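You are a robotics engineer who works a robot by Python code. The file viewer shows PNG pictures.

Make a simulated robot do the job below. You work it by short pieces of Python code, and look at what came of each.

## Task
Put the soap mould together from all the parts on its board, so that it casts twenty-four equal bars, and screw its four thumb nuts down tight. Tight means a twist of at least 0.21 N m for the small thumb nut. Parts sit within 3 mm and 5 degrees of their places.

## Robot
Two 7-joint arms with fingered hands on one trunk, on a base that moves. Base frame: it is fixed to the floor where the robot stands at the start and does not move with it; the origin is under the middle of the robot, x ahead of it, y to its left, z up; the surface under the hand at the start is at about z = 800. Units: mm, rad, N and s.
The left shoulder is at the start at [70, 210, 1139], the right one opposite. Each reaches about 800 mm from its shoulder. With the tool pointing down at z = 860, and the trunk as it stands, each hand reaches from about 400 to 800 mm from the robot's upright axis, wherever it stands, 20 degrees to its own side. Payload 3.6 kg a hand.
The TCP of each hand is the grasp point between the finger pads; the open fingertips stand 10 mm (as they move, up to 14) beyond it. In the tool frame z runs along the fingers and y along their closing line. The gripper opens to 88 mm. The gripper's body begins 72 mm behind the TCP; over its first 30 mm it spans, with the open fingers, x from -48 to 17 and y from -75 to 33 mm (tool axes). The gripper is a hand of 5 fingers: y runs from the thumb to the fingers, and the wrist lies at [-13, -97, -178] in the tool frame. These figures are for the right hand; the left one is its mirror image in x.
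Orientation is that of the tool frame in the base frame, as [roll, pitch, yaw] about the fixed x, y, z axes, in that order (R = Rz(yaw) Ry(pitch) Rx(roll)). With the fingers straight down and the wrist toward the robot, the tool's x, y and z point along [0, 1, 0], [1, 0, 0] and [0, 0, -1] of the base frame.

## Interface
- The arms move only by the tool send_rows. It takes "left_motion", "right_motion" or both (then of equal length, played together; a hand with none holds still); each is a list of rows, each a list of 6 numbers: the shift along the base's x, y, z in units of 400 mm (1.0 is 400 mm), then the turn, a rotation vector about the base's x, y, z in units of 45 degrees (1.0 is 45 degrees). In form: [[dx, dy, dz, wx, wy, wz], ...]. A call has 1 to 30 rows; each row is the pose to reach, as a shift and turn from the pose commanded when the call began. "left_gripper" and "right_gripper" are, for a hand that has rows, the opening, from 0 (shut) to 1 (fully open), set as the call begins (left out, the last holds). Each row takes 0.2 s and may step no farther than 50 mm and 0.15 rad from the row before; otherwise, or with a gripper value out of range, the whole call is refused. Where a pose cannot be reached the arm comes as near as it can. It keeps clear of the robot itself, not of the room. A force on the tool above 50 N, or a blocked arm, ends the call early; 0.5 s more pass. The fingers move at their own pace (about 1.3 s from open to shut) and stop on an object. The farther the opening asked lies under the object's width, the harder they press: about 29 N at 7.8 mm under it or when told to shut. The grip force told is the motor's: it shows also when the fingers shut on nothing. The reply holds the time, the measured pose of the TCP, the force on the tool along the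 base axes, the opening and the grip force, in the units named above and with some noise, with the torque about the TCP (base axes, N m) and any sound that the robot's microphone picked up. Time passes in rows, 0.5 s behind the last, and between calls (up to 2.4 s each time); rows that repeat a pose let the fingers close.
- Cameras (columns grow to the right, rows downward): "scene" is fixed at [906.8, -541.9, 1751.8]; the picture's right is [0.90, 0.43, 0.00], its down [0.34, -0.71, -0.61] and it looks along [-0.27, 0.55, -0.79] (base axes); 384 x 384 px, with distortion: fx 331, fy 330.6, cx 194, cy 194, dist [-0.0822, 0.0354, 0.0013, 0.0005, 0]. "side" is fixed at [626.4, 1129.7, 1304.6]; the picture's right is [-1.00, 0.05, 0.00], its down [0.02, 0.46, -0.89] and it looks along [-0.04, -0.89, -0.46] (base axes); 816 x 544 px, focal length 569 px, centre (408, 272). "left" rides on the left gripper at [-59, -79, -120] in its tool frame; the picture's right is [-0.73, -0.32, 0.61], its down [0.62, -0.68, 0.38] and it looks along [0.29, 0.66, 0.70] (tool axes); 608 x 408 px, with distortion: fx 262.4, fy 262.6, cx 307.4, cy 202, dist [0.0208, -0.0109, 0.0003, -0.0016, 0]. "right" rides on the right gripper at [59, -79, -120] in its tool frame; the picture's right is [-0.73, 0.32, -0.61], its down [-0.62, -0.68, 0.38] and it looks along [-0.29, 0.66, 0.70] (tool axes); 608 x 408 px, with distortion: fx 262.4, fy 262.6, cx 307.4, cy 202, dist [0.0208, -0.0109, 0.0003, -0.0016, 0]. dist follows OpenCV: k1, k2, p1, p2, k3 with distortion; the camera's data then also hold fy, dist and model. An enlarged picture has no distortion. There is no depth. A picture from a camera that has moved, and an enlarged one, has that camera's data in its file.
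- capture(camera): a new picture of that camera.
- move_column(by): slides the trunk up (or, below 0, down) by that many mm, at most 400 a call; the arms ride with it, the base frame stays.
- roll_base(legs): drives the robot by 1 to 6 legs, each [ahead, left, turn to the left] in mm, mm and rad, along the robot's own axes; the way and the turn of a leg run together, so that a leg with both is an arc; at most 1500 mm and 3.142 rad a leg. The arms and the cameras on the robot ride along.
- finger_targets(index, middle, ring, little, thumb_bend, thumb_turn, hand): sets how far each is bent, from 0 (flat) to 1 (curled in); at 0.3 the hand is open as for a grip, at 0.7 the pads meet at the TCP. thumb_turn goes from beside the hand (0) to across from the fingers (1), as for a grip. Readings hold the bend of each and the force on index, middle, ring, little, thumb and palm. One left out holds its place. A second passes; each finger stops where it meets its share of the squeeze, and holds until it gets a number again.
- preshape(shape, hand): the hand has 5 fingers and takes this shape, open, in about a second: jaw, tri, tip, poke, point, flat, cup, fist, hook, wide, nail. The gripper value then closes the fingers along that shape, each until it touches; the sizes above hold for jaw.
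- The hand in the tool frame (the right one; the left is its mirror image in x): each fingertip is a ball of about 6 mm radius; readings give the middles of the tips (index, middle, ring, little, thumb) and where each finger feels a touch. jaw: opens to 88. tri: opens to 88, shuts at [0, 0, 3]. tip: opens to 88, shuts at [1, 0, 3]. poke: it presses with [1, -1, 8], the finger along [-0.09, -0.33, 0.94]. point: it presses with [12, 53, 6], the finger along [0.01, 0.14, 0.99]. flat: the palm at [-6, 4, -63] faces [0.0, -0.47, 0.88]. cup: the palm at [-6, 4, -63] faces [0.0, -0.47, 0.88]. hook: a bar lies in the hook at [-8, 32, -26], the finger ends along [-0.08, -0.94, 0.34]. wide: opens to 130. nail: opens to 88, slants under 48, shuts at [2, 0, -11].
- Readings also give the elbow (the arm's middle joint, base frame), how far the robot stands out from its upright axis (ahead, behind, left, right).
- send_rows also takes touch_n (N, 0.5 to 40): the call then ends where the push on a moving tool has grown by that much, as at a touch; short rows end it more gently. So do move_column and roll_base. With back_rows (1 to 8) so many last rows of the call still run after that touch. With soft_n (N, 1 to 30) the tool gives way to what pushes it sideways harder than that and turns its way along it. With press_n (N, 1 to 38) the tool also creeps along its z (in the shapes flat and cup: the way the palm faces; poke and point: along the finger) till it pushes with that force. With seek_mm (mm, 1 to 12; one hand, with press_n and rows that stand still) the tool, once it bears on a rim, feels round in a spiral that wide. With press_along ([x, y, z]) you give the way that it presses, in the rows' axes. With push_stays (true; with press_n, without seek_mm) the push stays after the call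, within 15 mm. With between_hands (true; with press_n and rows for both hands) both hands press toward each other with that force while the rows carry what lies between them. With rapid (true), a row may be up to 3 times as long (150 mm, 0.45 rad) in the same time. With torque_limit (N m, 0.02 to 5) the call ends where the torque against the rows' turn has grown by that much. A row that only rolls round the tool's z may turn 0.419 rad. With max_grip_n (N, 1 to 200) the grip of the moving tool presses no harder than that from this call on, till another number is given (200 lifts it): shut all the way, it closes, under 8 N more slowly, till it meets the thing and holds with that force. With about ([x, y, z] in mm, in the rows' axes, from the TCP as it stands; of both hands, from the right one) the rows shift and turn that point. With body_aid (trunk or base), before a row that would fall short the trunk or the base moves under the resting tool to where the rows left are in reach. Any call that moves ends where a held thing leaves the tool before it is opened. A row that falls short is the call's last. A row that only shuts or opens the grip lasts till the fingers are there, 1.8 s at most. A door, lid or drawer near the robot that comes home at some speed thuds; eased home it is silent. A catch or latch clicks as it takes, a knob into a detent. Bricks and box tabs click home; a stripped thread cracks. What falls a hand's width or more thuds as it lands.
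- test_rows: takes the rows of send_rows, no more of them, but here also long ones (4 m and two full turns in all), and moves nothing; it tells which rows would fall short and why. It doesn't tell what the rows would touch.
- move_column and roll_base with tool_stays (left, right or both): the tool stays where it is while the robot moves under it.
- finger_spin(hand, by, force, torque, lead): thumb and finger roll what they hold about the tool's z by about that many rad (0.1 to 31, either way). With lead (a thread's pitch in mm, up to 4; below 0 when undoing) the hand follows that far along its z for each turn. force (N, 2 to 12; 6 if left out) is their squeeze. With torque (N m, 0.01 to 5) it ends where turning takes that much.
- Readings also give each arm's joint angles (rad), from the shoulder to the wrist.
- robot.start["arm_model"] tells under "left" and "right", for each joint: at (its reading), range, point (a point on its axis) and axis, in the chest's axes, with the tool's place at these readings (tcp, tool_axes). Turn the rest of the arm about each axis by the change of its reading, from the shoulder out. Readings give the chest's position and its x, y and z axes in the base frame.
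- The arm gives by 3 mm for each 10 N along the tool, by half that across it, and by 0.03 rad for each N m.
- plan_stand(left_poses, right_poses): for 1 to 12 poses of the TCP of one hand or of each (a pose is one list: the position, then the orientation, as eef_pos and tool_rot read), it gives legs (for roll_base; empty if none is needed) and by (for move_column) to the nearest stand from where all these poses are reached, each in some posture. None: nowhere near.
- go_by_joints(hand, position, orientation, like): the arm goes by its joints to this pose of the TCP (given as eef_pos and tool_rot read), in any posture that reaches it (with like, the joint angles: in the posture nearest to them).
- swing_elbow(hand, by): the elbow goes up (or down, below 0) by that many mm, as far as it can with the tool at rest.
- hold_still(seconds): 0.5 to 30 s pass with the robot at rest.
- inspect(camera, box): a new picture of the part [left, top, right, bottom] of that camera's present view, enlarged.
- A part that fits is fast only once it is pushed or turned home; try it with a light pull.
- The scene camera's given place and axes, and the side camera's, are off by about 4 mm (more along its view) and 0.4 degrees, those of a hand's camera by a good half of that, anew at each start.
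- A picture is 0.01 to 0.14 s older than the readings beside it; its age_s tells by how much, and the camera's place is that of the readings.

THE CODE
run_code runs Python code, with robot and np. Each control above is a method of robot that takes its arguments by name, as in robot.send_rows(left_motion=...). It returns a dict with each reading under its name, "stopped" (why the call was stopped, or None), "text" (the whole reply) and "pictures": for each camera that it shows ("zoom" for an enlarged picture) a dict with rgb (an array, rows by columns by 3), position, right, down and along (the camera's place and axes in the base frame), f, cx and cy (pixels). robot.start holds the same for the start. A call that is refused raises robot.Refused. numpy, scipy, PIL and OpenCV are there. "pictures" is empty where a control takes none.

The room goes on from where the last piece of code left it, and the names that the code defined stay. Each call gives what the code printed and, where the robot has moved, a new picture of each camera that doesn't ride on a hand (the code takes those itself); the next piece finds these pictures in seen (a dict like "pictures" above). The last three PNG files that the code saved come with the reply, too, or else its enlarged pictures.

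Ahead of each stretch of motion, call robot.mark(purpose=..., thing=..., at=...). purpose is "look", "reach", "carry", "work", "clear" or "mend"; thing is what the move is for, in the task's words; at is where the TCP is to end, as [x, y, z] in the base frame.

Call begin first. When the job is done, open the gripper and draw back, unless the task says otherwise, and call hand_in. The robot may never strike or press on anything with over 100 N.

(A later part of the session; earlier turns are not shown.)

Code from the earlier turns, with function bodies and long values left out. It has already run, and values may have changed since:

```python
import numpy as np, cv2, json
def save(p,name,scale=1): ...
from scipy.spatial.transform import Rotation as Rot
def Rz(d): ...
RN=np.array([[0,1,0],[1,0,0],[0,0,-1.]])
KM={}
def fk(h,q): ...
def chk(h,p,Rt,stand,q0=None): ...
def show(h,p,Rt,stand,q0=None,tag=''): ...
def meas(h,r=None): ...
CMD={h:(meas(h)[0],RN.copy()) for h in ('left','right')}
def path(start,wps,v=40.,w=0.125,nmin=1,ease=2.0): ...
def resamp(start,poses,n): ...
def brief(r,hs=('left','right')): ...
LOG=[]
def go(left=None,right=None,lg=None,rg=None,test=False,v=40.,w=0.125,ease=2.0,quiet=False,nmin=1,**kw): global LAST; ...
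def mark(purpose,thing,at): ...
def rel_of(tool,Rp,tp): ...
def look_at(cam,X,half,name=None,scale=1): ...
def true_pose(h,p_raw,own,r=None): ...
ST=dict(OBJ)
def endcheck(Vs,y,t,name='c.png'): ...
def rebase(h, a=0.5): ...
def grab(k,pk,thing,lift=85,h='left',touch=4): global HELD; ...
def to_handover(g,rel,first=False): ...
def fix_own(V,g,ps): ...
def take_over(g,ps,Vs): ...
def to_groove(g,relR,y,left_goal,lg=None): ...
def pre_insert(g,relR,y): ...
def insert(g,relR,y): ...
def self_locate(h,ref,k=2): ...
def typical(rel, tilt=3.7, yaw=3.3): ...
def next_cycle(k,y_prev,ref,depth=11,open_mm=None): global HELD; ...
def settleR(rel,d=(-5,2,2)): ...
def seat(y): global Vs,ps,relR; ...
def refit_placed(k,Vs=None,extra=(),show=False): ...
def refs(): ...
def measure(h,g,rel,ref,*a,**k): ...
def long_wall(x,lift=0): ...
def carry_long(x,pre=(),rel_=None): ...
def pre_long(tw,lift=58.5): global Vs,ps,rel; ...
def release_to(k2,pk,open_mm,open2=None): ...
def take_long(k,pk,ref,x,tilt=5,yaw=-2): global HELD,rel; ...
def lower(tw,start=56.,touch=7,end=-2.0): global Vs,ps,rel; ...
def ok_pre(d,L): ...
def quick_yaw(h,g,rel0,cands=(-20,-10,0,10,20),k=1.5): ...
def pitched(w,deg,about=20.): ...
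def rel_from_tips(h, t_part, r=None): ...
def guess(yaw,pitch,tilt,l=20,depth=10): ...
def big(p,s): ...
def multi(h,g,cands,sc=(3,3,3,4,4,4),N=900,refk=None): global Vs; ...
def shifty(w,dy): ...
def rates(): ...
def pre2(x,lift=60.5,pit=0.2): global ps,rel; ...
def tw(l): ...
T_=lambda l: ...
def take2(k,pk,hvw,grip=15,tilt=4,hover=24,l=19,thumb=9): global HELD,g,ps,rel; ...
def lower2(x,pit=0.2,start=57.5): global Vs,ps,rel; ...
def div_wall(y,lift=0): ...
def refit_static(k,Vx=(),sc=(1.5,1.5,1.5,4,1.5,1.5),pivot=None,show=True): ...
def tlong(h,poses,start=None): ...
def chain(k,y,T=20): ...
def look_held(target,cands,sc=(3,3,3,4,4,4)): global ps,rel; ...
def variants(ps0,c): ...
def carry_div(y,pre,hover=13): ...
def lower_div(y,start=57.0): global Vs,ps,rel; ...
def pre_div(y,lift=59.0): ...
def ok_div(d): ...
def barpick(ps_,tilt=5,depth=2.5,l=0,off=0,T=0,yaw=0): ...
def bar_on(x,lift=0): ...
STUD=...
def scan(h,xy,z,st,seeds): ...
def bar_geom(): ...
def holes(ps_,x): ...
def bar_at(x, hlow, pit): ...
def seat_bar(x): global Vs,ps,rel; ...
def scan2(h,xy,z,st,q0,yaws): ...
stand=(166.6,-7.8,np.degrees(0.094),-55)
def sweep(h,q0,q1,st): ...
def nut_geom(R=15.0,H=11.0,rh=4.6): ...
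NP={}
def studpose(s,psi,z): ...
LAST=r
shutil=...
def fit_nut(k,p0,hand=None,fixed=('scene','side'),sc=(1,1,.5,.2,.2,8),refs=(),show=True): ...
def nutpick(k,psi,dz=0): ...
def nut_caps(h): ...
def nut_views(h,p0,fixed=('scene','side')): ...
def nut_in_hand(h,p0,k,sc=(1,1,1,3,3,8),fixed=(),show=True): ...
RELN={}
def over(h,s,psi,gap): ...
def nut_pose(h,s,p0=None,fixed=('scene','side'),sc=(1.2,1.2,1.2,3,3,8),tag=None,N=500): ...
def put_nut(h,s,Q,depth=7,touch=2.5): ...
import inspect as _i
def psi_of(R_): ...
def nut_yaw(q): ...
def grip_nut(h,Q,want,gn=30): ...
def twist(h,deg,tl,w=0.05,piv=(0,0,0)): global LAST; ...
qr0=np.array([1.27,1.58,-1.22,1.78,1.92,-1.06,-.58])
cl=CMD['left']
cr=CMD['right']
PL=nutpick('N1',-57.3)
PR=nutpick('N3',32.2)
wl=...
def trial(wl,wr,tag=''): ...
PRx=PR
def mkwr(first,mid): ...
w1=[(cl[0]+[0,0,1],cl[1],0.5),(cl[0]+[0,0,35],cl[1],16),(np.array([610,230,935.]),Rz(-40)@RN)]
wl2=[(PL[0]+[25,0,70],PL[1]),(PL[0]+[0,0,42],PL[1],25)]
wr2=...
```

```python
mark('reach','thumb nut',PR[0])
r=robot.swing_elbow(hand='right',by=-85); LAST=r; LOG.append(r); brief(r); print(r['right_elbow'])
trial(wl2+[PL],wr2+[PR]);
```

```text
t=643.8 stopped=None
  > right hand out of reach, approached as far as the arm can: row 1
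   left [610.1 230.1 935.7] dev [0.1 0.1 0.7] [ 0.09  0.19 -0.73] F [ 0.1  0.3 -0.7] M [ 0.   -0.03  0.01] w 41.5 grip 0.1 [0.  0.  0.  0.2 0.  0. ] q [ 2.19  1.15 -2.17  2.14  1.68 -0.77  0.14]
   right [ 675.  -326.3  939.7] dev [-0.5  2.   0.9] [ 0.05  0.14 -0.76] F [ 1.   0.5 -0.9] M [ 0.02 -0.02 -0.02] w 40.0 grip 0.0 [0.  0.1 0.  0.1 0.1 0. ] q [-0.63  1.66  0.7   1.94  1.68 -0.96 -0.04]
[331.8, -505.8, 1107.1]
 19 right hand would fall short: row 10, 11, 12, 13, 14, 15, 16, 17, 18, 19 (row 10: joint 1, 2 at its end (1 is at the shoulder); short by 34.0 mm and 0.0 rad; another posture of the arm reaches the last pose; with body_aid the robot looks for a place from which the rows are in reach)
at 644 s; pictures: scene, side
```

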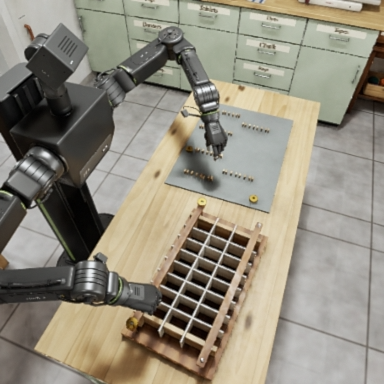

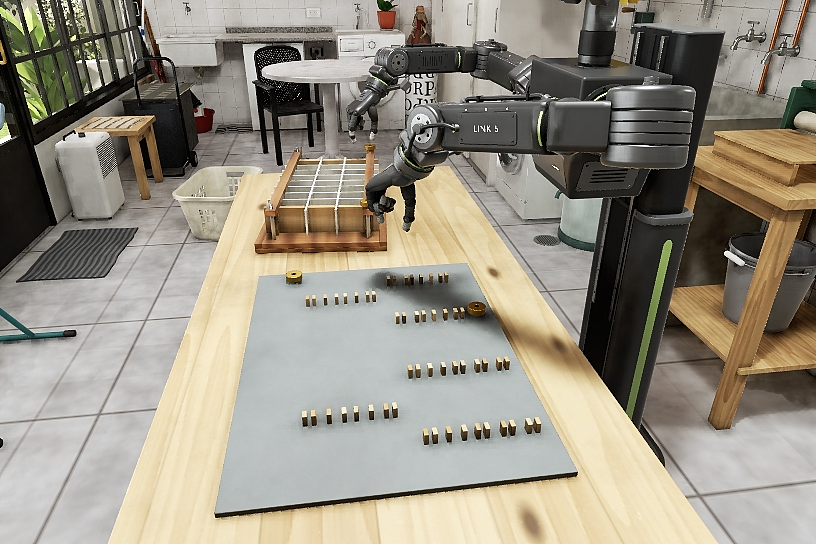

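```python
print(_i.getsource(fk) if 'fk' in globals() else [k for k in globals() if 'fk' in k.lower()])
qc=np.array(LAST['right_joint angles'])
def tcp_of(h,q):
    bx,by,hd,dz=stand; B=Rz(hd); out=fk(h,q); return B@out[0]+[bx+2,by,1139.4+dz], B@out[1]
print(tcp_of('right',qc)[0],meas('right')[0])
for tg in ([675,-326,950],[690,-300,960],[700,-280,970],[720,-240,975],[745,-170,975],[745,-170,945]):
    q1,err,mg,P=chk('right',np.array(tg,float),PR[1],stand,qr0)
    T=np.array([tcp_of('right',qc+(q1-qc)*s)[0] for s in np.linspace(0,1,11)])
    print(tg,q1,'z',T[:,2].round(0),'x',T[:,0].round(0))
```

```text
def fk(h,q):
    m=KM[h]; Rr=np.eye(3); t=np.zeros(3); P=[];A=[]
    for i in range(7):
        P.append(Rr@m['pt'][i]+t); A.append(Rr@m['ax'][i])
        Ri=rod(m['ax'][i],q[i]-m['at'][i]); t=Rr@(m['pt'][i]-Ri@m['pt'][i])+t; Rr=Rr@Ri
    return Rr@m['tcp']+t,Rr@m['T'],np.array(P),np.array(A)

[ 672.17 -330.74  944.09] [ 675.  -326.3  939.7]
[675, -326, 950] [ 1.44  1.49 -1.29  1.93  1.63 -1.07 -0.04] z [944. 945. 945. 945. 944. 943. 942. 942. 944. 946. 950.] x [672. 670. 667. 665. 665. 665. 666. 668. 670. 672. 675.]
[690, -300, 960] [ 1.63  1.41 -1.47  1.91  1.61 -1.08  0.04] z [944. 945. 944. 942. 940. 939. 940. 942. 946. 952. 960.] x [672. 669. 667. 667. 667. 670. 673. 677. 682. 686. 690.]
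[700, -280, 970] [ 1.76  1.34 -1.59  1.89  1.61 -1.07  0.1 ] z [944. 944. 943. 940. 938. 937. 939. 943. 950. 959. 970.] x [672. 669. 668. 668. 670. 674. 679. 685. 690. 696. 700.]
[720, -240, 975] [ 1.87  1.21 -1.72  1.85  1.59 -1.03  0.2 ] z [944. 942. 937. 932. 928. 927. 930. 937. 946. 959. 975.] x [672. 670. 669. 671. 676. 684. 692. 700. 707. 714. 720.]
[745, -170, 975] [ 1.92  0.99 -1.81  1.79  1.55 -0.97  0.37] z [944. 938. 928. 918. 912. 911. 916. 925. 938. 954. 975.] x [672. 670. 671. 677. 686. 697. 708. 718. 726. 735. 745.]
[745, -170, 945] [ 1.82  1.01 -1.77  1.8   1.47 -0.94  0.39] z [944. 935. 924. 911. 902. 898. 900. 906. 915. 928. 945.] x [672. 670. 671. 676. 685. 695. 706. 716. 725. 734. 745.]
at 644 s; pictures: none, as the robot has not moved
```

```python
tg=np.array([690,-300,960.]); q1,err,mg,P=chk('right',tg,PR[1],stand,qr0)
mark('reach','thumb nut',PR[0])
r=robot.go_by_joints(hand='right',position=[float(x) for x in tg],orientation=[float(x) for x in Rot.from_matrix(PR[1]).as_euler('xyz')],like=[float(x) for x in q1])
LAST=r; LOG.append(r); CMD['right']=(tg,PR[1]); brief(r); print(r['right_elbow'])
wr2=[(np.array([745,-170,945.]),PR[1]),(np.array([782,125,942.]),PR[1]),(PR[0]+[0,-8,75],PR[1]),(PR[0]+[0,0,42],PR[1],25)]
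trial(wl2+[PL],wr2+[PR]);
```

```text
t=647.7 stopped=None
   left [609.2 230.1 935.5] dev [-0.8  0.1  0.5] [ 0.09  0.19 -0.73] F [-0.6 -0.2 -0.3] M [-0.01 -0.03 -0.02] w 41.5 grip 0.1 [0. 0. 0. 0. 0. 0.] q [ 2.25  1.13 -2.2   2.13  1.73 -0.79  0.12]
   right [ 689.9 -299.5  959.5] dev [-0.1  0.5 -0.5] [ 0.26 -0.08  0.18] F [-0.5  1.1  0.5] M [-0.01  0.   -0.01] w 40.0 grip 0.0 [0.1 0.1 0.1 0.1 0.  0. ] q [-1.18  1.73  1.37  1.91  1.67 -1.08  0.03]
[360.1, -502.6, 1090.1]
 18 right hand would fall short: row 9, 10, 11, 12, 13, 14, 15, 16, 17, 18 (row 9: joint 1, 2 at its end (1 is at the shoulder); short by 25.0 mm and 0.0 rad; another posture of the arm reaches the last pose; with body_aid the robot looks for a place from which the rows are in reach)
at 648 s; pictures: scene, side
```

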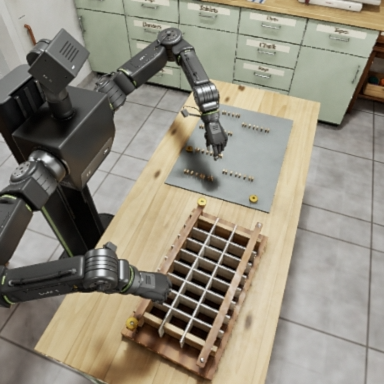

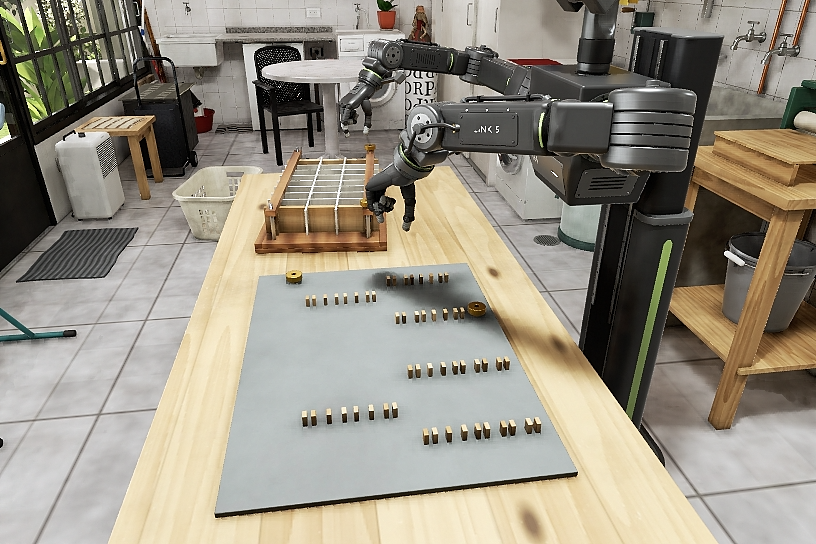

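```python
print(LAST['text'][-700:])
prev=None
for r in LOG:
    if 'right_joint angles' not in r: continue
    q=np.array(r['right_joint angles']); ql_=np.array(r['left_joint angles'])
    if prev is not None and (abs(q[0]-prev[0][0])>0.8):
        print('R t=%.0f'%r['time_s'],prev[0],np.round(prev[2]),'->',q,np.round(r['right_eef_pos']),r['chest position'])
    if prev is not None and (abs(ql_[0]-prev[1][0])>0.8):
        print('L t=%.0f'%r['time_s'],prev[1],np.round(prev[3]),'->',ql_,np.round(r['left_eef_pos']),r['chest position'])
    prev=(q,ql_,r['right_eef_pos'],r['left_eef_pos'])
print(KM['right'].keys(), KM['right'].get('rng',KM['right'].get('range')))
```

```text
[-0.5, 1.1, 0.5]
right_wrist_torque: [-0.01, 0.0, -0.01]
right_width: 40.0
right_finger_force: 0.0
right_shape: tip
right_bend: [0.51, 0.93, 0.95, 0.96, 0.52, 1.0]
right_finger forces: [0.1, 0.1, 0.1, 0.1, 0.0, 0.0]
right_fingertips: [[-0.5, 25.8, 3.4], [-7.1, -3.4, -41.1], [-20.6, -6.9, -47.0], [-30.4, -6.7, -51.8], [0.4, -27.2, 2.6]]
right_joint angles: [-1.18, 1.73, 1.37, 1.906, 1.674, -1.077, 0.03]
right_elbow: [360.1, -502.6, 1090.1]
trunk travel left (down, up): [-598.0, 342.0]
robot x, y, heading: [166.6, -7.8, 0.094]
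stands out: [535.0, 267.0, 552.0, 573.0]
chest position: [170.3, -5.3, 1066.3]
chest axes: [[0.9956, 0.0936, -0.002], [-0.0936, 0.9956, 0.0003], [0.0021, -0.0001, 1.0]]
R t=30 [ 0.82  0.61 -1.04  2.14  0.31 -0.6   1.92] [ 657.  -21. 1075.] -> [ 1.74  0.91 -2.19  1.42 -0.64  0.84  1.3 ] [ 752. -338.  903.] [183.7, -134.1, 1186.2]
L t=30 [ 0.47  1.11 -0.69  2.12  2.4  -0.12  0.09] [ 655.   24. 1076.] -> [-0.7   1.26  0.95  1.51  1.38 -1.11 -0.37] [519. 543. 995.] [183.7, -134.1, 1186.2]
L t=59 [-0.7   1.25  0.83  1.48  1.39 -0.98 -0.4 ] [518. 547. 949.] -> [ 0.32  0.98 -0.43  2.18  1.29 -0.38  1.19] [ 656.   21. 1076.] [184.3, -135.3, 1191.0]
L t=69 [ 0.32  0.98 -0.42  2.18  1.29 -0.39  1.2 ] [ 656.   22. 1076.] -> [-0.64  1.07  0.79  1.51  1.3  -0.97 -0.48] [484. 544. 900.] [184.2, -134.5, 1186.7]
L t=88 [-0.59  1.07  0.65  1.46  1.29 -0.87 -0.51] [487. 543. 862.] -> [ 0.3   0.97 -0.39  2.18  1.35 -0.41  1.15] [ 655.   24. 1075.] [183.9, -136.3, 1186.5]
L t=124 [ 0.28  0.93 -0.34  2.17  1.36 -0.45  1.12] [ 656.   25. 1076.] -> [-0.59  1.31  0.28  2.31  0.62 -1.09  0.76] [545. 279. 899.] [184.4, -134.5, 1188.7]
R t=399 [ 2.14  1.74 -1.75  2.05 -1.12  1.41  2.56] [ 567. -338. 1002.] -> [ 1.1   1.84 -0.9   1.93  1.9  -1.09 -0.22] [ 609. -420. 1004.] [170.2, -5.7, 1089.0]
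R t=634 [ 0.87  1.65 -0.93  2.09  1.16 -0.98  0.75] [ 658. -380.  902.] -> [-0.25  1.97  0.01  2.15  1.04 -1.03  1.58] [ 660. -378.  902.] [170.4, -6.3, 1087.0]
dict_keys(['at', 'rng', 'pt', 'ax', 'tcp', 'T']) [[-1.15  2.97]
 [-0.4   2.57]
 [-2.57  2.57]
 [ 0.03  2.51]
 [-2.86  2.86]
 [-1.41  1.41]
 [-3.    3.  ]]
at 648 s; pictures: none, as the robot has not moved
```

```python
qc=np.array(LAST['right_joint angles']); stand_now=(166.6,-7.8,5.39,-55-22)
def tcp_of(h,q,st):
    bx,by,hd,dz=st; B=Rz(hd); out=fk(h,q); return B@out[0]+[bx+2,by,1139.4+dz], B@out[1]
print(tcp_of('right',qc,stand_now)[0],meas('right')[0])
for tg in ([630,-370,945],[610,-380,945],[590,-370,945],[600,-340,945]):
  for st in (stand_now,stand):
    q1,err,mg,P=chk('right',np.array(tg,float),PR[1],st,np.array([1.5,1.8,-1.4,2.1,1.6,-1.1,0]))
    T=np.array([tcp_of('right',qc+(q1-qc)*s,st)[0] for s in np.linspace(0,1,9)])
    print(tg,q1,'z',T[:,2].round(0),'x',T[:,0].round(0))
```

```text
[ 686.25 -302.44  958.05] [ 689.9 -299.5  959.5]
[630, -370, 945] [ 1.2   1.69 -1.04  1.98  1.79 -1.07 -0.18] z [958. 963. 966. 968. 967. 964. 959. 952. 945.] x [686. 681. 674. 666. 658. 649. 642. 635. 630.]
[630, -370, 945] [ 1.22  1.7  -1.13  1.99  1.76 -1.   -0.19] z [980. 982. 983. 982. 978. 973. 965. 955. 945.] x [686. 681. 675. 667. 659. 650. 642. 635. 630.]
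[610, -380, 945] [ 1.06  1.79 -0.95  2.02  1.87 -1.01 -0.24] z [958. 962. 965. 967. 968. 966. 962. 955. 945.] x [686. 681. 674. 665. 655. 644. 632. 620. 610.]
[610, -380, 945] [ 1.12  1.79 -1.07  2.03  1.83 -0.96 -0.25] z [980. 981. 982. 982. 980. 975. 968. 958. 945.] x [686. 681. 674. 665. 655. 644. 632. 620. 610.]
[590, -370, 945] [ 1.02  1.87 -0.93  2.11  1.89 -0.95 -0.22] z [958. 961. 964. 966. 967. 966. 962. 955. 945.] x [686. 679. 671. 661. 649. 635. 620. 604. 590.]
[590, -370, 945] [ 1.09  1.86 -1.06  2.12  1.84 -0.91 -0.22] z [980. 981. 981. 981. 979. 975. 969. 958. 945.] x [686. 680. 671. 661. 649. 635. 619. 604. 590.]
[600, -340, 945] [ 1.1   1.77 -0.95  2.15  1.77 -1.01 -0.06] z [958. 962. 965. 967. 967. 965. 960. 953. 945.] x [686. 679. 670. 659. 648. 635. 623. 611. 600.]
[600, -340, 945] [ 1.15  1.77 -1.07  2.16  1.73 -0.95 -0.07] z [980. 981. 982. 981. 978. 973. 965. 956. 945.] x [686. 679. 670. 660. 648. 636. 623. 611. 600.]
at 648 s; pictures: none, as the robot has not moved
```

```python
tg=np.array([605,-380,945.]); q1,err,mg,P=chk('right',tg,PR[1],stand_now,np.array([1.7,1.8,-1.6,2.1,1.6,-1.1,0])); print(q1)
mark('mend','thumb nut',tg)
r=robot.go_by_joints(hand='right',position=[float(x) for x in tg],orientation=[float(x) for x in Rot.from_matrix(PR[1]).as_euler('xyz')],like=[float(x) for x in q1])
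LAST=r; LOG.append(r); CMD['right']=(tg,PR[1]); brief(r); print(r['right_elbow'],r['chest position'])
wr2=[(np.array([700,-330,938.]),PR[1]),(np.array([755,-170,938.]),PR[1]),(np.array([782,125,940.]),PR[1]),(PR[0]+[0,-8,75],PR[1]),(PR[0]+[0,0,42],PR[1],25)]
trial(wl2+[PL],wr2+[PR]);
```

```text
[ 1.17  1.8  -1.04  2.04  1.85 -1.03 -0.23]
t=651.3 stopped=None
   left [609.2 230.  935.9] dev [-0.8  0.   0.9] [ 0.09  0.19 -0.73] F [-0.1 -0.6  1.5] M [-0.01  0.02  0.  ] w 41.5 grip 0.1 [0.  0.  0.  0.1 0.  0. ] q [ 2.26  1.13 -2.2   2.12  1.74 -0.8   0.11]
   right [ 605.8 -379.4  945.9] dev [0.8 0.6 0.9] [ 0.12  0.03 -0.16] F [-0.5 -0.5  0.7] M [-0.01  0.04  0.01] w 40.0 grip 0.2 [0.  0.  0.  0.1 0.1 0.1] q [ 1.09  1.83 -0.97  2.04  1.89 -1.   -0.25]
[242.7, -512.9, 1101.3] [171.2, -4.8, 1061.6]
 21 every row is in reach
at 651 s; pictures: scene, side
```

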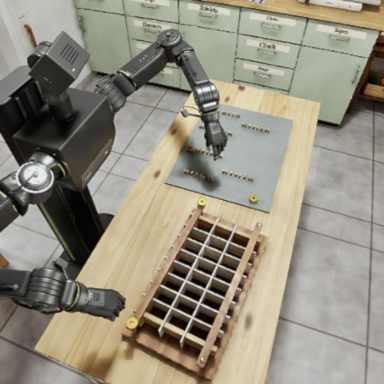

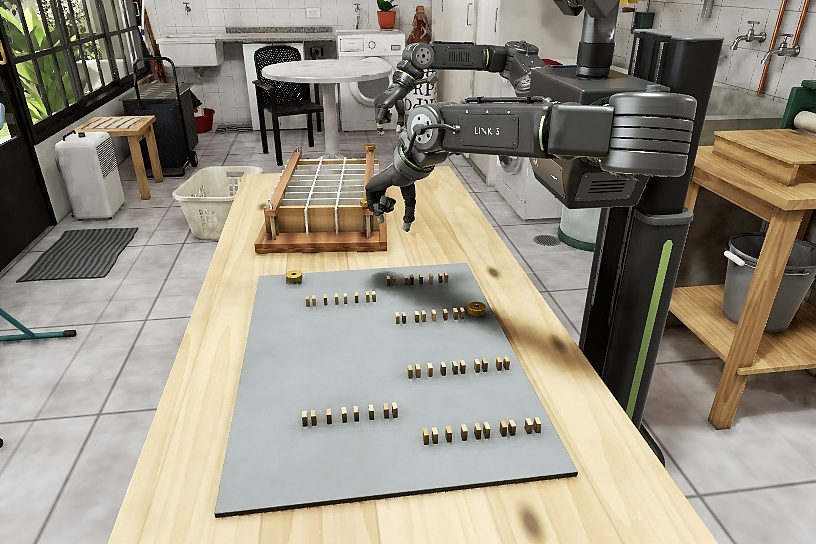

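```python
mark('reach','thumb nut',PR[0])
r=go(left=wl2,right=wr2)
print(r['right_elbow'],r['left_elbow'],r['chest position'])
```

```text
20 rows
t=656.9 stopped=None
  > left joints allow a turn about the tool's z of: [1.222, -0.524]
  > right joints allow a turn about the tool's z of: [0.524, -0.524]
   left [477.2 323.2 862.2] dev [ 1.06 -2.99  0.07] [-0.13 -0.08 -0.44] F [-0.4 -0.5  0.1] M [-0.03 -0.01  0.02] w 41.5 grip 0.0 [0.  0.  0.  0.  0.1 0.1] q [ 2.14  1.8  -2.16  2.31  1.83 -1.09 -0.65]
   right [793.9 199.8 861.7] dev [-0.21  0.39 -0.41] [ 0.12  0.03 -0.16] F [ 0.2 -0.3 -1.9] M [-0.01 -0.01 -0.02] w 40.5 grip 0.1 [0.  0.1 0.1 0.  0.1 0. ] q [ 1.5  -0.15 -1.53  0.81  1.14 -1.    0.6 ]
[545.3, -104.2, 1044.1] [156.8, 510.1, 1027.7] [169.3, -2.9, 1066.6]
at 657 s; pictures: scene, side
```

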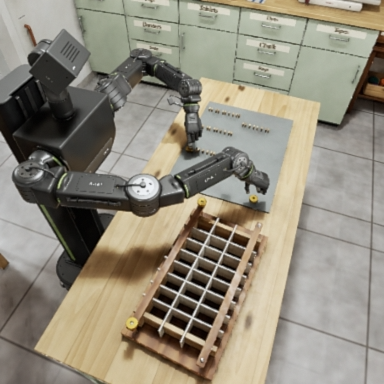

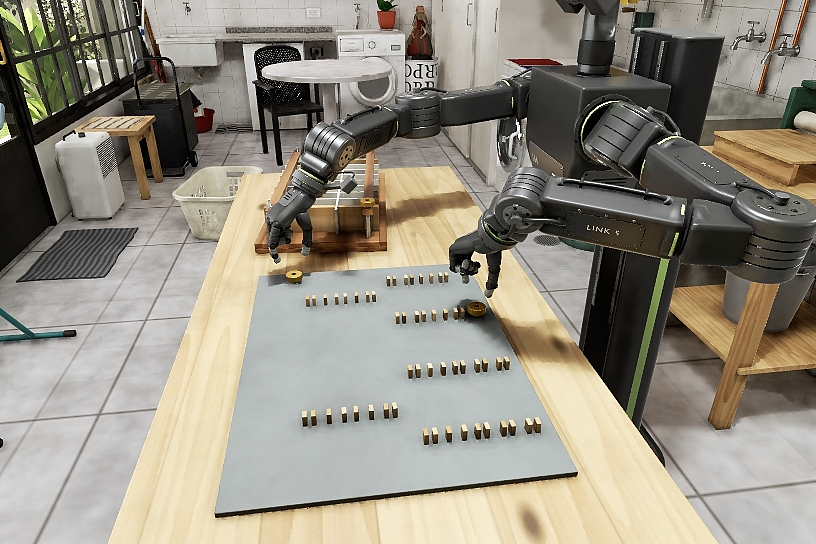

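```python
TG={}
for h,k,psi in (('left','N1',-57.3),('right','N3',32.2)):
    q,V2=fit_nut(k,NP[k],hand=h); shutil.copy('b.png','c.png' if h=='left' else 'd.png')
    tp=true_pose(h,V2[0]['p'],V2[0]['own']); rl=rel_of(tp,*q)
    NP[k]=(Rz(nut_yaw(q)),np.r_[q[1][:2],821.8])
    want=nutpick(k,psi)
    print(h,'true tool',tp[0],'meas',meas(h)[0],'cmd',CMD[h][0],'nut in tool',rl[1],'want',want[0],'rot err',np.degrees(Rot.from_matrix(tp[1]@want[1].T).as_rotvec()),LAST[h+'_fingertips'][0],LAST[h+'_fingertips'][4])
    TG[h]=(CMD[h][0]+want[0]-tp[0],want[1])
print(TG)
```

```text
fit: [('left', 79, 81, 0.4), ('scene', 73, 78, 0.4), ('side', 105, 106, 0.38)] sd [0.17 0.36 0.24 0.28 0.28 2.11] own [array([ 0.36,  0.29, -0.37, -0.04,  0.04, -0.  ])]
N1 cost 0.31 [475.7  326.56 821.67] [0.31 0.01 2.39]
left true tool [476.67 323.66 862.04] meas [477.2 323.2 862.2] cmd [476.14 326.19 862.13] nut in tool [ 0.74 -3.04 40.36] want [476.14 325.89 820.1 ] rot err [-0.09 -0.04 -0.43] [0.8, 26.2, 2.8] [0.2, -28.2, 1.3]
fit: [('right', 75, 75, 0.47), ('scene', 105, 106, 0.41), ('side', 106, 106, 0.56)] sd [0.2  0.28 0.19 0.28 0.28 2.22] own [array([-0.  , -0.85,  0.26,  0.09,  0.01,  0.02])]
N3 cost 0.41 [793.65 198.97 821.47] [0.1  0.19 2.78]
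right true tool [794.39 200.79 861.92] meas [793.9 199.8 861.7] cmd [794.11 199.41 862.11] nut in tool [-1.25 -1.68 40.44] want [794.33 199.39 820.1 ] rot err [ 0.18 -0.02 -0.12] [-0.5, 25.8, 3.4] [0.4, -27.2, 2.6]
{'left': (array([475.61, 328.42, 820.2 ]), array([[ 0.84,  0.54,  0.  ],
       [ 0.54, -0.84,  0.  ],
       [ 0.  ,  0.  , -1.  ]])), 'right': (array([794.04, 198.01, 820.3 ]), array([[-0.53,  0.85,  0.  ],
       [ 0.85,  0.53,  0.  ],
       [ 0.  ,  0.  , -1.  ]]))}
at 657 s; pictures: a.png, b.png, d.png
```

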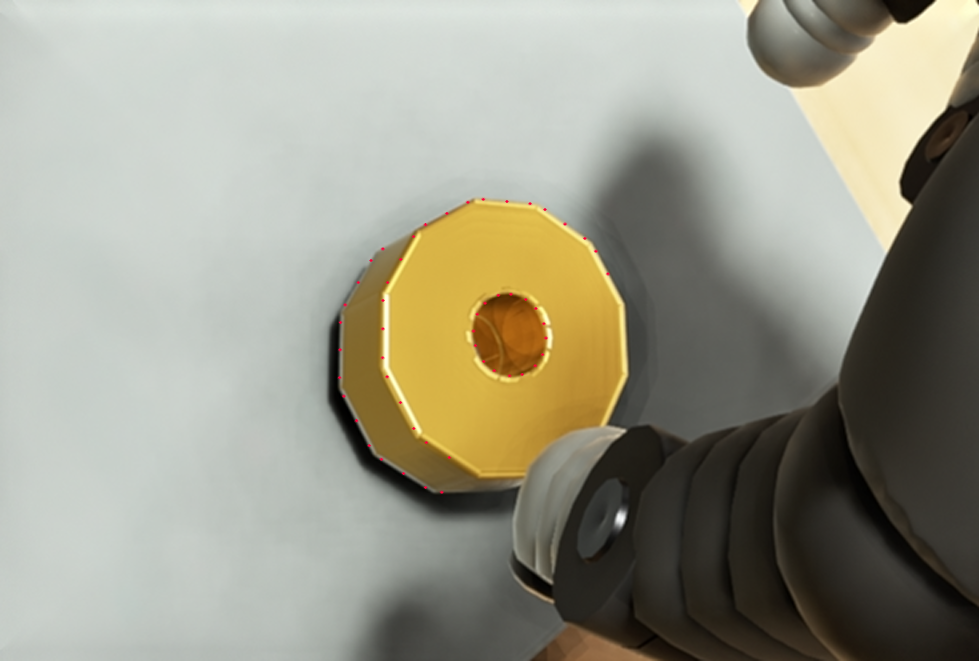

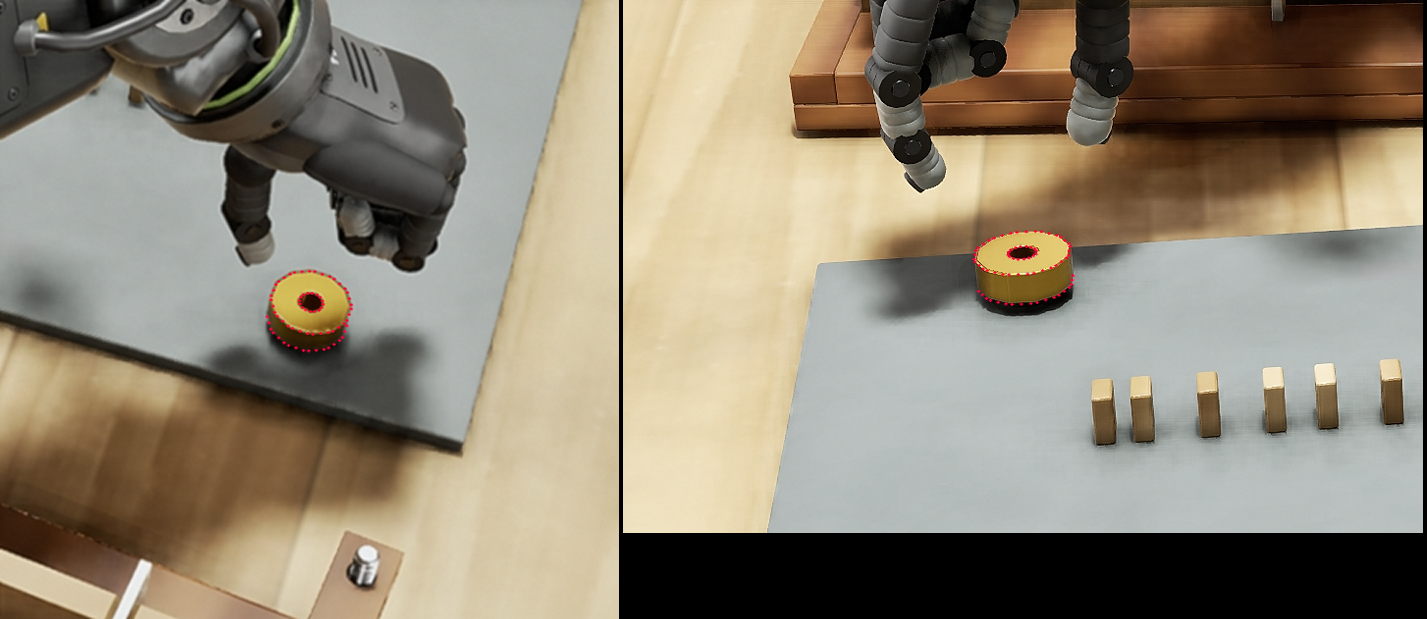

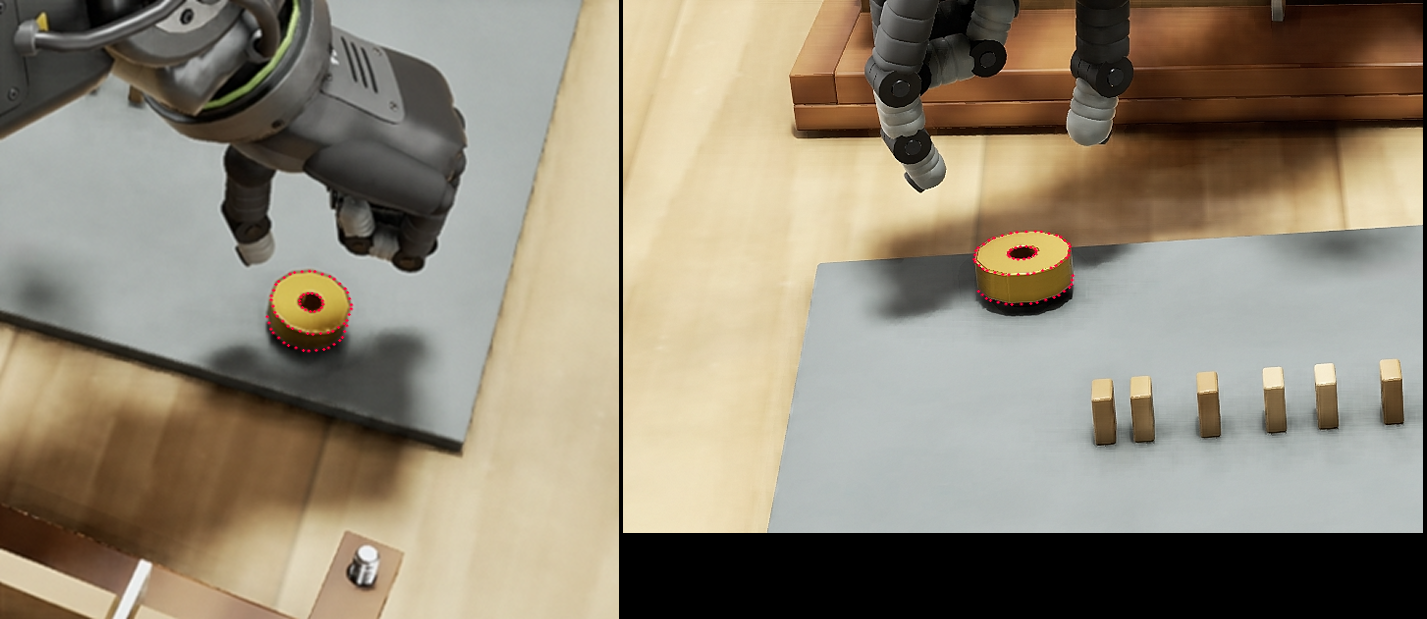

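```python
TL=(TG['left'][0]+[0.2,-0.8,0],TG['left'][1]); TR=TG['right']
mark('reach','thumb nut',TL[0])
r=go(left=[(TL[0]+[0,0,18],TL[1],14),TL+(8,)],right=[(TR[0]+[0,0,18],TR[1],14),TR+(8,)],ease=1.5)
for h,k in (('left','N1'),('right','N3')):
    q,V2=fit_nut(k,NP[k],hand=h,show=False)
    tp=true_pose(h,V2[0]['p'],V2[0]['own']); rl=rel_of(tp,*q); print(h,'nut in tool',rl[1],r[h+'_fingertips'][0],r[h+'_fingertips'][4])
pa=look_at('side',NP['N1'][1],40); pb=look_at('side',NP['N3'][1],40); save(np.hstack([pa['rgb'],pb['rgb']]),'a.png')
```

```text
6 rows
t=658.7 stopped=None
  > left joints allow a turn about the tool's z of: [1.571, -0.698]
  > right joints allow a turn about the tool's z of: [0.524, -0.524]
   left [476.8 325.7 821.2] dev [ 0.99 -1.92  1.  ] [-0.22 -0.14 -0.44] F [0.1 0.1 0. ] M [ 0.    0.01 -0.01] w 41.5 grip 0.0 [0.  0.1 0.1 0.  0.  0. ] q [ 2.06  1.79 -2.24  2.28  1.77 -0.96 -0.71]
   right [793.8 197.8 821.2] dev [-0.24 -0.21  0.9 ] [ 0.12  0.03 -0.16] F [-0.1 -0.5  0.1] M [ 0.    0.01 -0.03] w 40.5 grip 0.1 [0.  0.1 0.1 0.1 0.  0.1] q [ 1.43 -0.16 -1.55  0.78  1.09 -0.94  0.61]
fit: [('left', 52, 52, 0.15), ('scene', 22, 25, 0.45), ('side', 79, 79, 0.31)] sd [0.22 0.53 0.34 0.28 0.28 2.21] own [array([-0.13, -0.18, -0.01,  0.01, -0.01,  0.  ])]
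N1 cost 0.16 [475.57 326.74 821.63] [ 0.2  -0.11 32.79]
left nut in tool [-0.47 -1.73 -0.25] [0.8, 26.2, 2.8] [0.2, -28.2, 1.3]
fit: [('right', 57, 57, 0.18), ('scene', 68, 76, 0.67), ('side', 106, 106, 0.74)] sd [0.22 0.35 0.22 0.28 0.28 2.23] own [array([ 0.08, -0.64,  0.14,  0.05,  0.01,  0.  ])]
N3 cost 0.39 [793.65 198.68 821.42] [  0.07   0.13 -27.31]
right nut in tool [ 0.45 -0.33  0.03] [-0.5, 25.8, 3.4] [0.4, -27.2, 2.6]
at 659 s; pictures: scene, side, a.png
```

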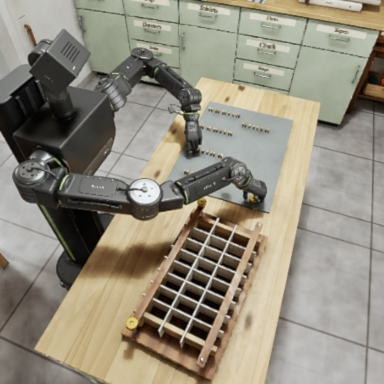

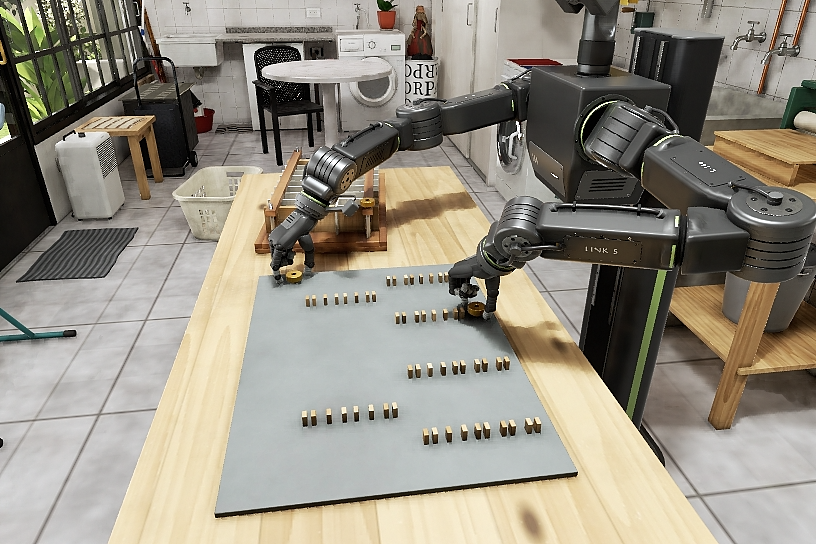

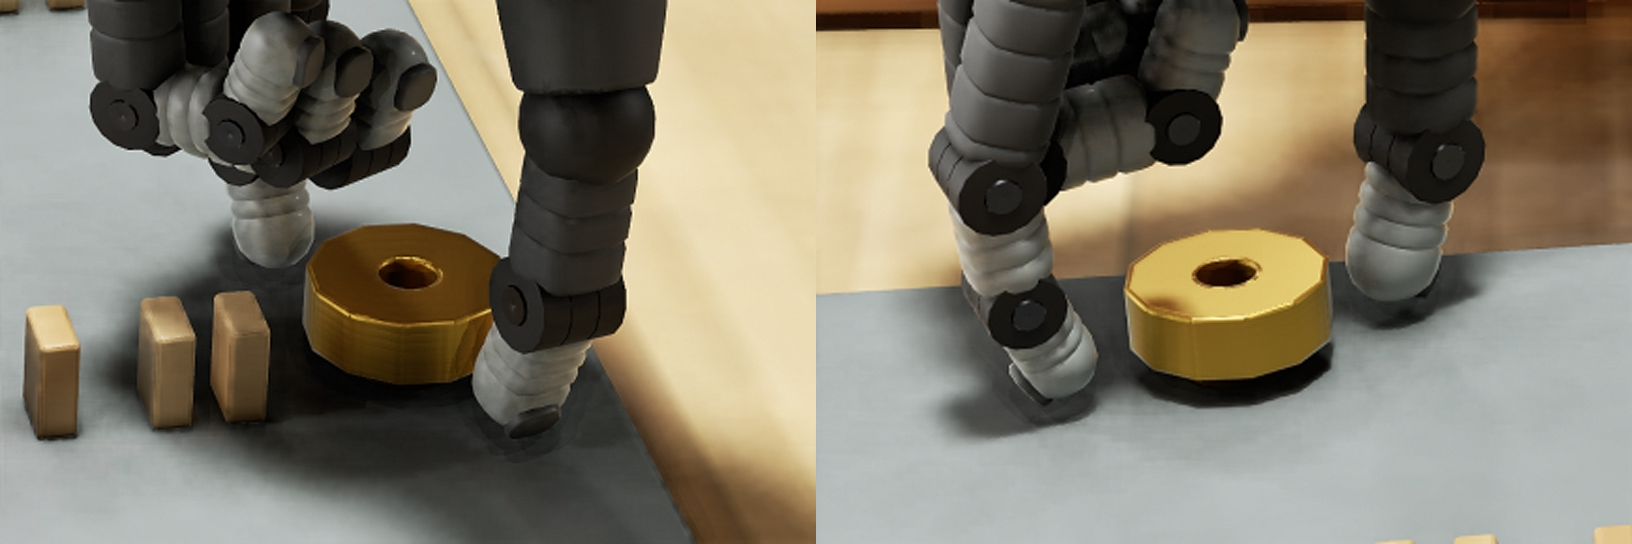

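```python
cl=CMD['left']; cr=CMD['right']
mark('reach','thumb nut',cl[0]-[0,0,1.7])
r=go(left=[(cl[0]+[-0.3,0.3,-1.7],cl[1],1.0)],right=[(cr[0]-[0,0,1.6],cr[1],1.0)],lg=0.0,rg=0.0,ease=0,nmin=4,max_grip_n=10)
print(r['left_fingertips'][0],r['left_fingertips'][4],r['right_fingertips'][0],r['right_fingertips'][4])
for h,k in (('left','N1'),('right','N3')):
    q,rl,V=nut_in_hand(h,NP[k],k,fixed=('side',),show=False); RELN[h]=rl
pa=look_at('side',NP['N1'][1],40); pb=look_at('side',NP['N3'][1],40); save(np.hstack([pa['rgb'],pb['rgb']]),'a.png')
```

```text
4 rows
t=661.0 stopped=None
  > left joints allow a turn about the tool's z of: [1.571, -0.698]
  > right joints allow a turn about the tool's z of: [0.524, -0.524]
   left [476.4 327.  819.2] dev [ 0.89 -0.92  0.7 ] [-0.22 -0.14 -0.44] F [0.4 0.9 1. ] M [ 0.01 -0.03 -0.04] w 24.1 grip 7.5 [6.1 0.1 0.1 0.  5.8 0. ] q [ 2.05  1.79 -2.25  2.28  1.77 -0.95 -0.72]
   right [792.9 200.  819.7] dev [-1.14  1.99  1.  ] [ 0.12  0.03 -0.16] F [ 1.6 -0.7  2.1] M [ 0.02 -0.02  0.05] w 22.5 grip 10.0 [10.6  0.1  0.1  0.1  9.8  0.1] q [ 1.42 -0.17 -1.55  0.78  1.08 -0.94  0.61]
[-0.3, 17.4, 3.2] [-0.1, -20.1, 1.7] [0.1, 16.3, 3.3] [0.9, -18.1, 1.7]
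fit: [('left', 65, 65, 0.33), ('side', 67, 72, 0.41)] sd [0.35 0.83 0.51 0.82 0.75 2.27] own [array([ 0.47,  0.22, -0.16, -0.02,  0.04, -0.  ])]
left cost 0.08 world [475.62 326.04 821.64] [ 0.53 -0.1   2.17] in tool [-0.88  0.89 -2.77]
fit: [('right', 55, 55, 0.43), ('side', 83, 83, 0.36)] sd [0.31 0.81 0.45 0.87 0.93 2.7 ] own [array([ 0.21, -0.08,  0.13,  0.01,  0.01, -0.  ])]
right cost 0.06 world [794.23 197.35 820.76] [ 1.07 -0.21  5.86] in tool [-2.8  -0.52 -0.97]
at 661 s; pictures: scene, side, a.png
```

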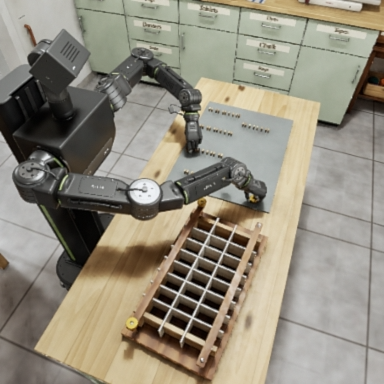

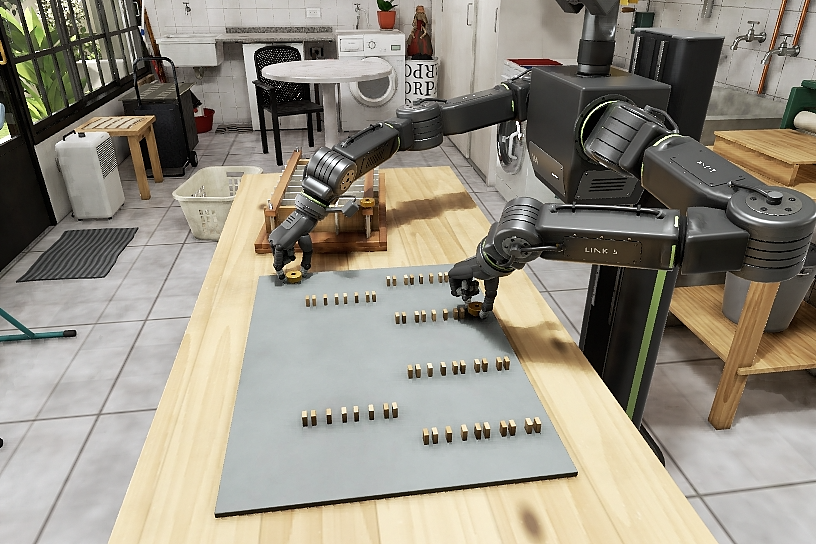

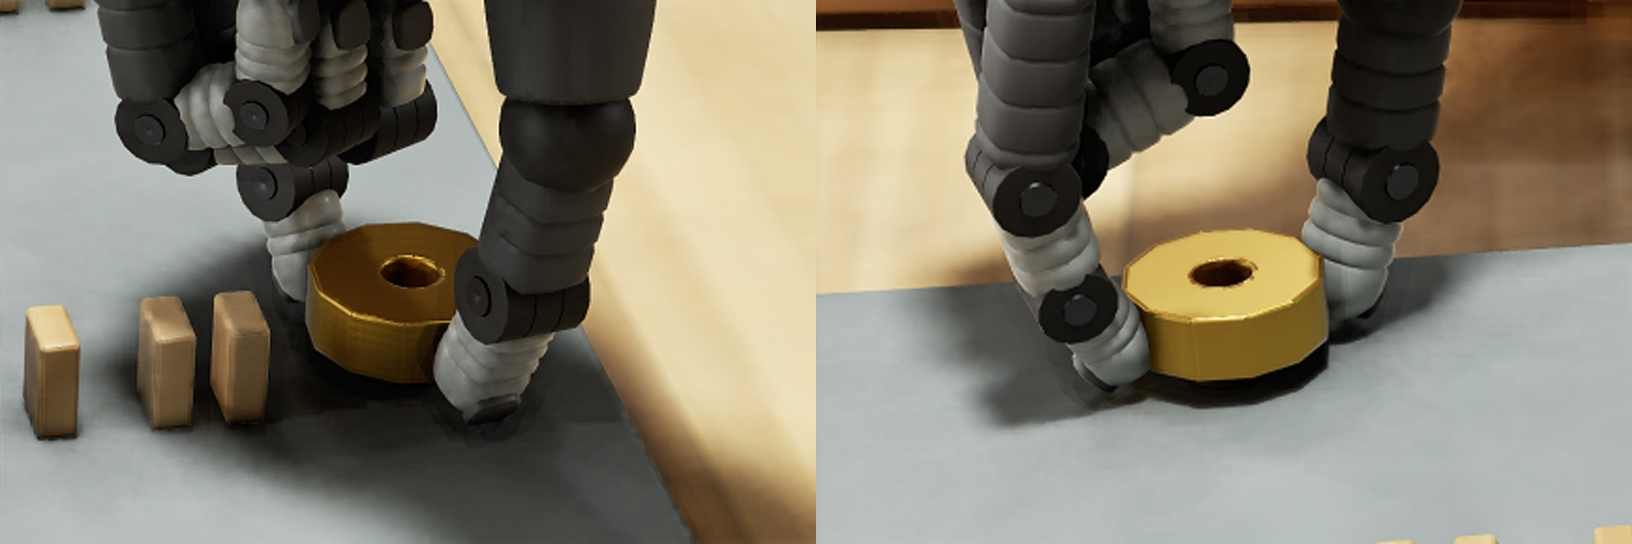

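```python
cl=CMD['left']; cr=CMD['right']
ST.pop('N1',None); ST.pop('N3',None)
OL=over('left','S2',-8,8); OR=over('right','S4',22,8)
wr=[(cr[0]+[0,0,16],cr[1],8),(cr[0]+[-2,-10,85],cr[1],30),(np.array([786,130,945.]),Rz(30)@RN),(np.array([815,-150,948.]),Rz(26)@RN),(OR[0]+[-4,25,22],OR[1]),OR+(12,)]
wl=[(cl[0]+[0,0,16],cl[1],8),(cl[0]+[12,0,60],cl[1],20),(np.array([600,300,915.]),Rz(-38)@RN,30),(np.array([770,175,945.]),Rz(-18)@RN),(OL[0]+[-10,20,22],OL[1]),OL+(12,)]
trial(wl,wr); print(OL[0],OR[0])
pl=path(cl,wl); pr=path(cr,wr); n=max(len(pl),len(pr)); pl=resamp(cl,pl,n); pr=resamp(cr,pr,n)
for a,b in zip(pl,pr): print(a[0].round(),b[0].round(),np.linalg.norm(a[0]-b[0]).round())
```

```text
24 every row is in reach
[852.45  46.51 923.33] [ 853.82 -375.7   925.13]
[476. 328. 820.] [794. 198. 821.] 344.0
[476. 328. 825.] [794. 198. 826.] 344.0
[476. 328. 834.] [794. 197. 838.] 343.0
[479. 328. 848.] [793. 194. 860.] 342.0
[485. 328. 863.] [792. 189. 888.] 338.0
[497. 325. 877.] [790. 172. 913.] 333.0
[516. 321. 888.] [788. 142. 934.] 328.0
[541. 315. 896.] [789. 107. 944.] 327.0
[566. 308. 904.] [792.  70. 946.] 332.0
[591. 300. 911.] [796.  32. 946.] 340.0
[618. 286. 918.] [800.  -7. 946.] 346.0
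[646. 266. 923.] [804. -45. 947.] 350.0
[675. 245. 928.] [808. -83. 947.] 355.0
[703. 224. 933.] [ 812. -121.  948.] 362.0
[732. 203. 938.] [ 817. -159.  948.] 372.0
[759. 180. 942.] [ 823. -197.  948.] 382.0
[782. 154. 945.] [ 830. -235.  948.] 392.0
[803. 125. 945.] [ 836. -272.  947.] 399.0
[822.  97. 945.] [ 843. -310.  947.] 408.0
[837.  74. 943.] [ 848. -341.  945.] 415.0
[846.  60. 938.] [ 851. -359.  940.] 419.0
[849.  53. 931.] [ 852. -367.  933.] 420.0
[852.  48. 925.] [ 853. -374.  927.] 422.0
[852.  47. 923.] [ 854. -376.  925.] 422.0
at 661 s; pictures: scene, side
```

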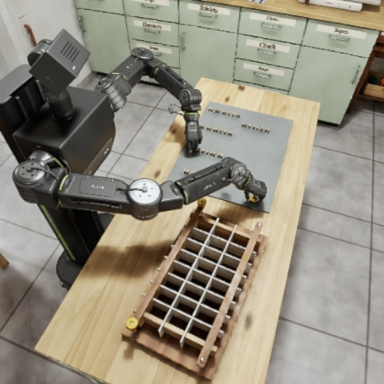

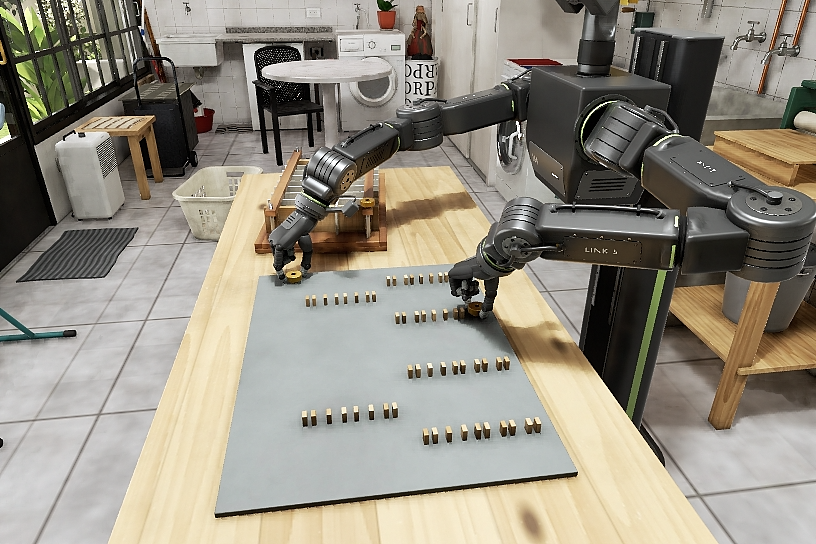

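```python
mark('carry','thumb nut',OR[0])
r=go(left=wl,right=wr)
print(r['chest position'],r['left_fingertips'][0],r['left_fingertips'][4],r['right_fingertips'][0],r['right_fingertips'][4])
QL=nut_pose('left','S2',tag='c.png'); shutil.copy('b.png','d.png')
QR=nut_pose('right','S4')
pa=look_at('side',np.r_[STUD['S2'],912],30); pb=look_at('side',np.r_[STUD['S4'],912],30); pc=look_at('scene',np.r_[STUD['S2'],912],45); pd=look_at('scene',np.r_[STUD['S4'],912],45)
save(np.hstack([pa['rgb'],pb['rgb']]),'e.png'); save(np.hstack([pc['rgb'],pd['rgb']]),'f.png',2)
```

```text
24 rows
t=667.3 stopped=None
  > left joints allow a turn about the tool's z of: [0.873, -0.873]
  > right joints allow a turn about the tool's z of: [1.745, -0.349]
   left [852.7  46.3 923.2] dev [ 0.25 -0.21 -0.13] [ 0.1   0.25 -0.87] F [-0.9  0.3  0. ] M [ 0.02  0.   -0.04] w 22.8 grip 10.8 [8.1 0.  0.  0.  8.  0. ] q [ 1.82  0.1  -1.94  0.96  1.56 -0.91  0.71]
   right [ 855.6 -374.5  926.1] dev [1.78 1.2  0.97] [0.23 0.05 0.13] F [ 0.3 -0.3 -0.9] M [ 0.02 -0.01  0.02] w 22.1 grip 9.6 [9.7 0.  0.1 0.1 9.6 0.1] q [ 1.51  0.96 -1.29  0.99  1.6  -1.12 -0.31]
[170.8, -4.7, 1063.7] [-0.2, 15.9, 2.5] [-0.5, -18.9, 2.2] [0.1, 16.3, 3.3] [0.9, -18.1, 1.7]
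fit: [('left', 64, 72, 0.68), ('scene', 89, 93, 0.47), ('side', 76, 80, 0.56)] sd [0.19 0.17 0.16 0.82 1.01 3.17] own [array([ 0.38, -0.4 , -1.2 ,  0.03,  0.03, -0.01])]
left cost 0.24 bore mouth off stud [-0.56 -3.47  6.13] axis lean deg [ 1.17 -1.28] in tool [-3.53  1.56 -0.3 ]
fit: [('right', 60, 60, 0.26)] sd [1.03 0.26 1.42 1.47 1.45 3.29] own [array([-0.07, -0.58,  0.35,  0.17, -0.05, -0.02])]
right cost 0.16 bore mouth off stud [2.82 3.42 6.49] axis lean deg [ 1.7  -1.84] in tool [-2.41  0.58  1.5 ]
at 667 s; pictures: scene, side, b.png, e.png, f.png
```

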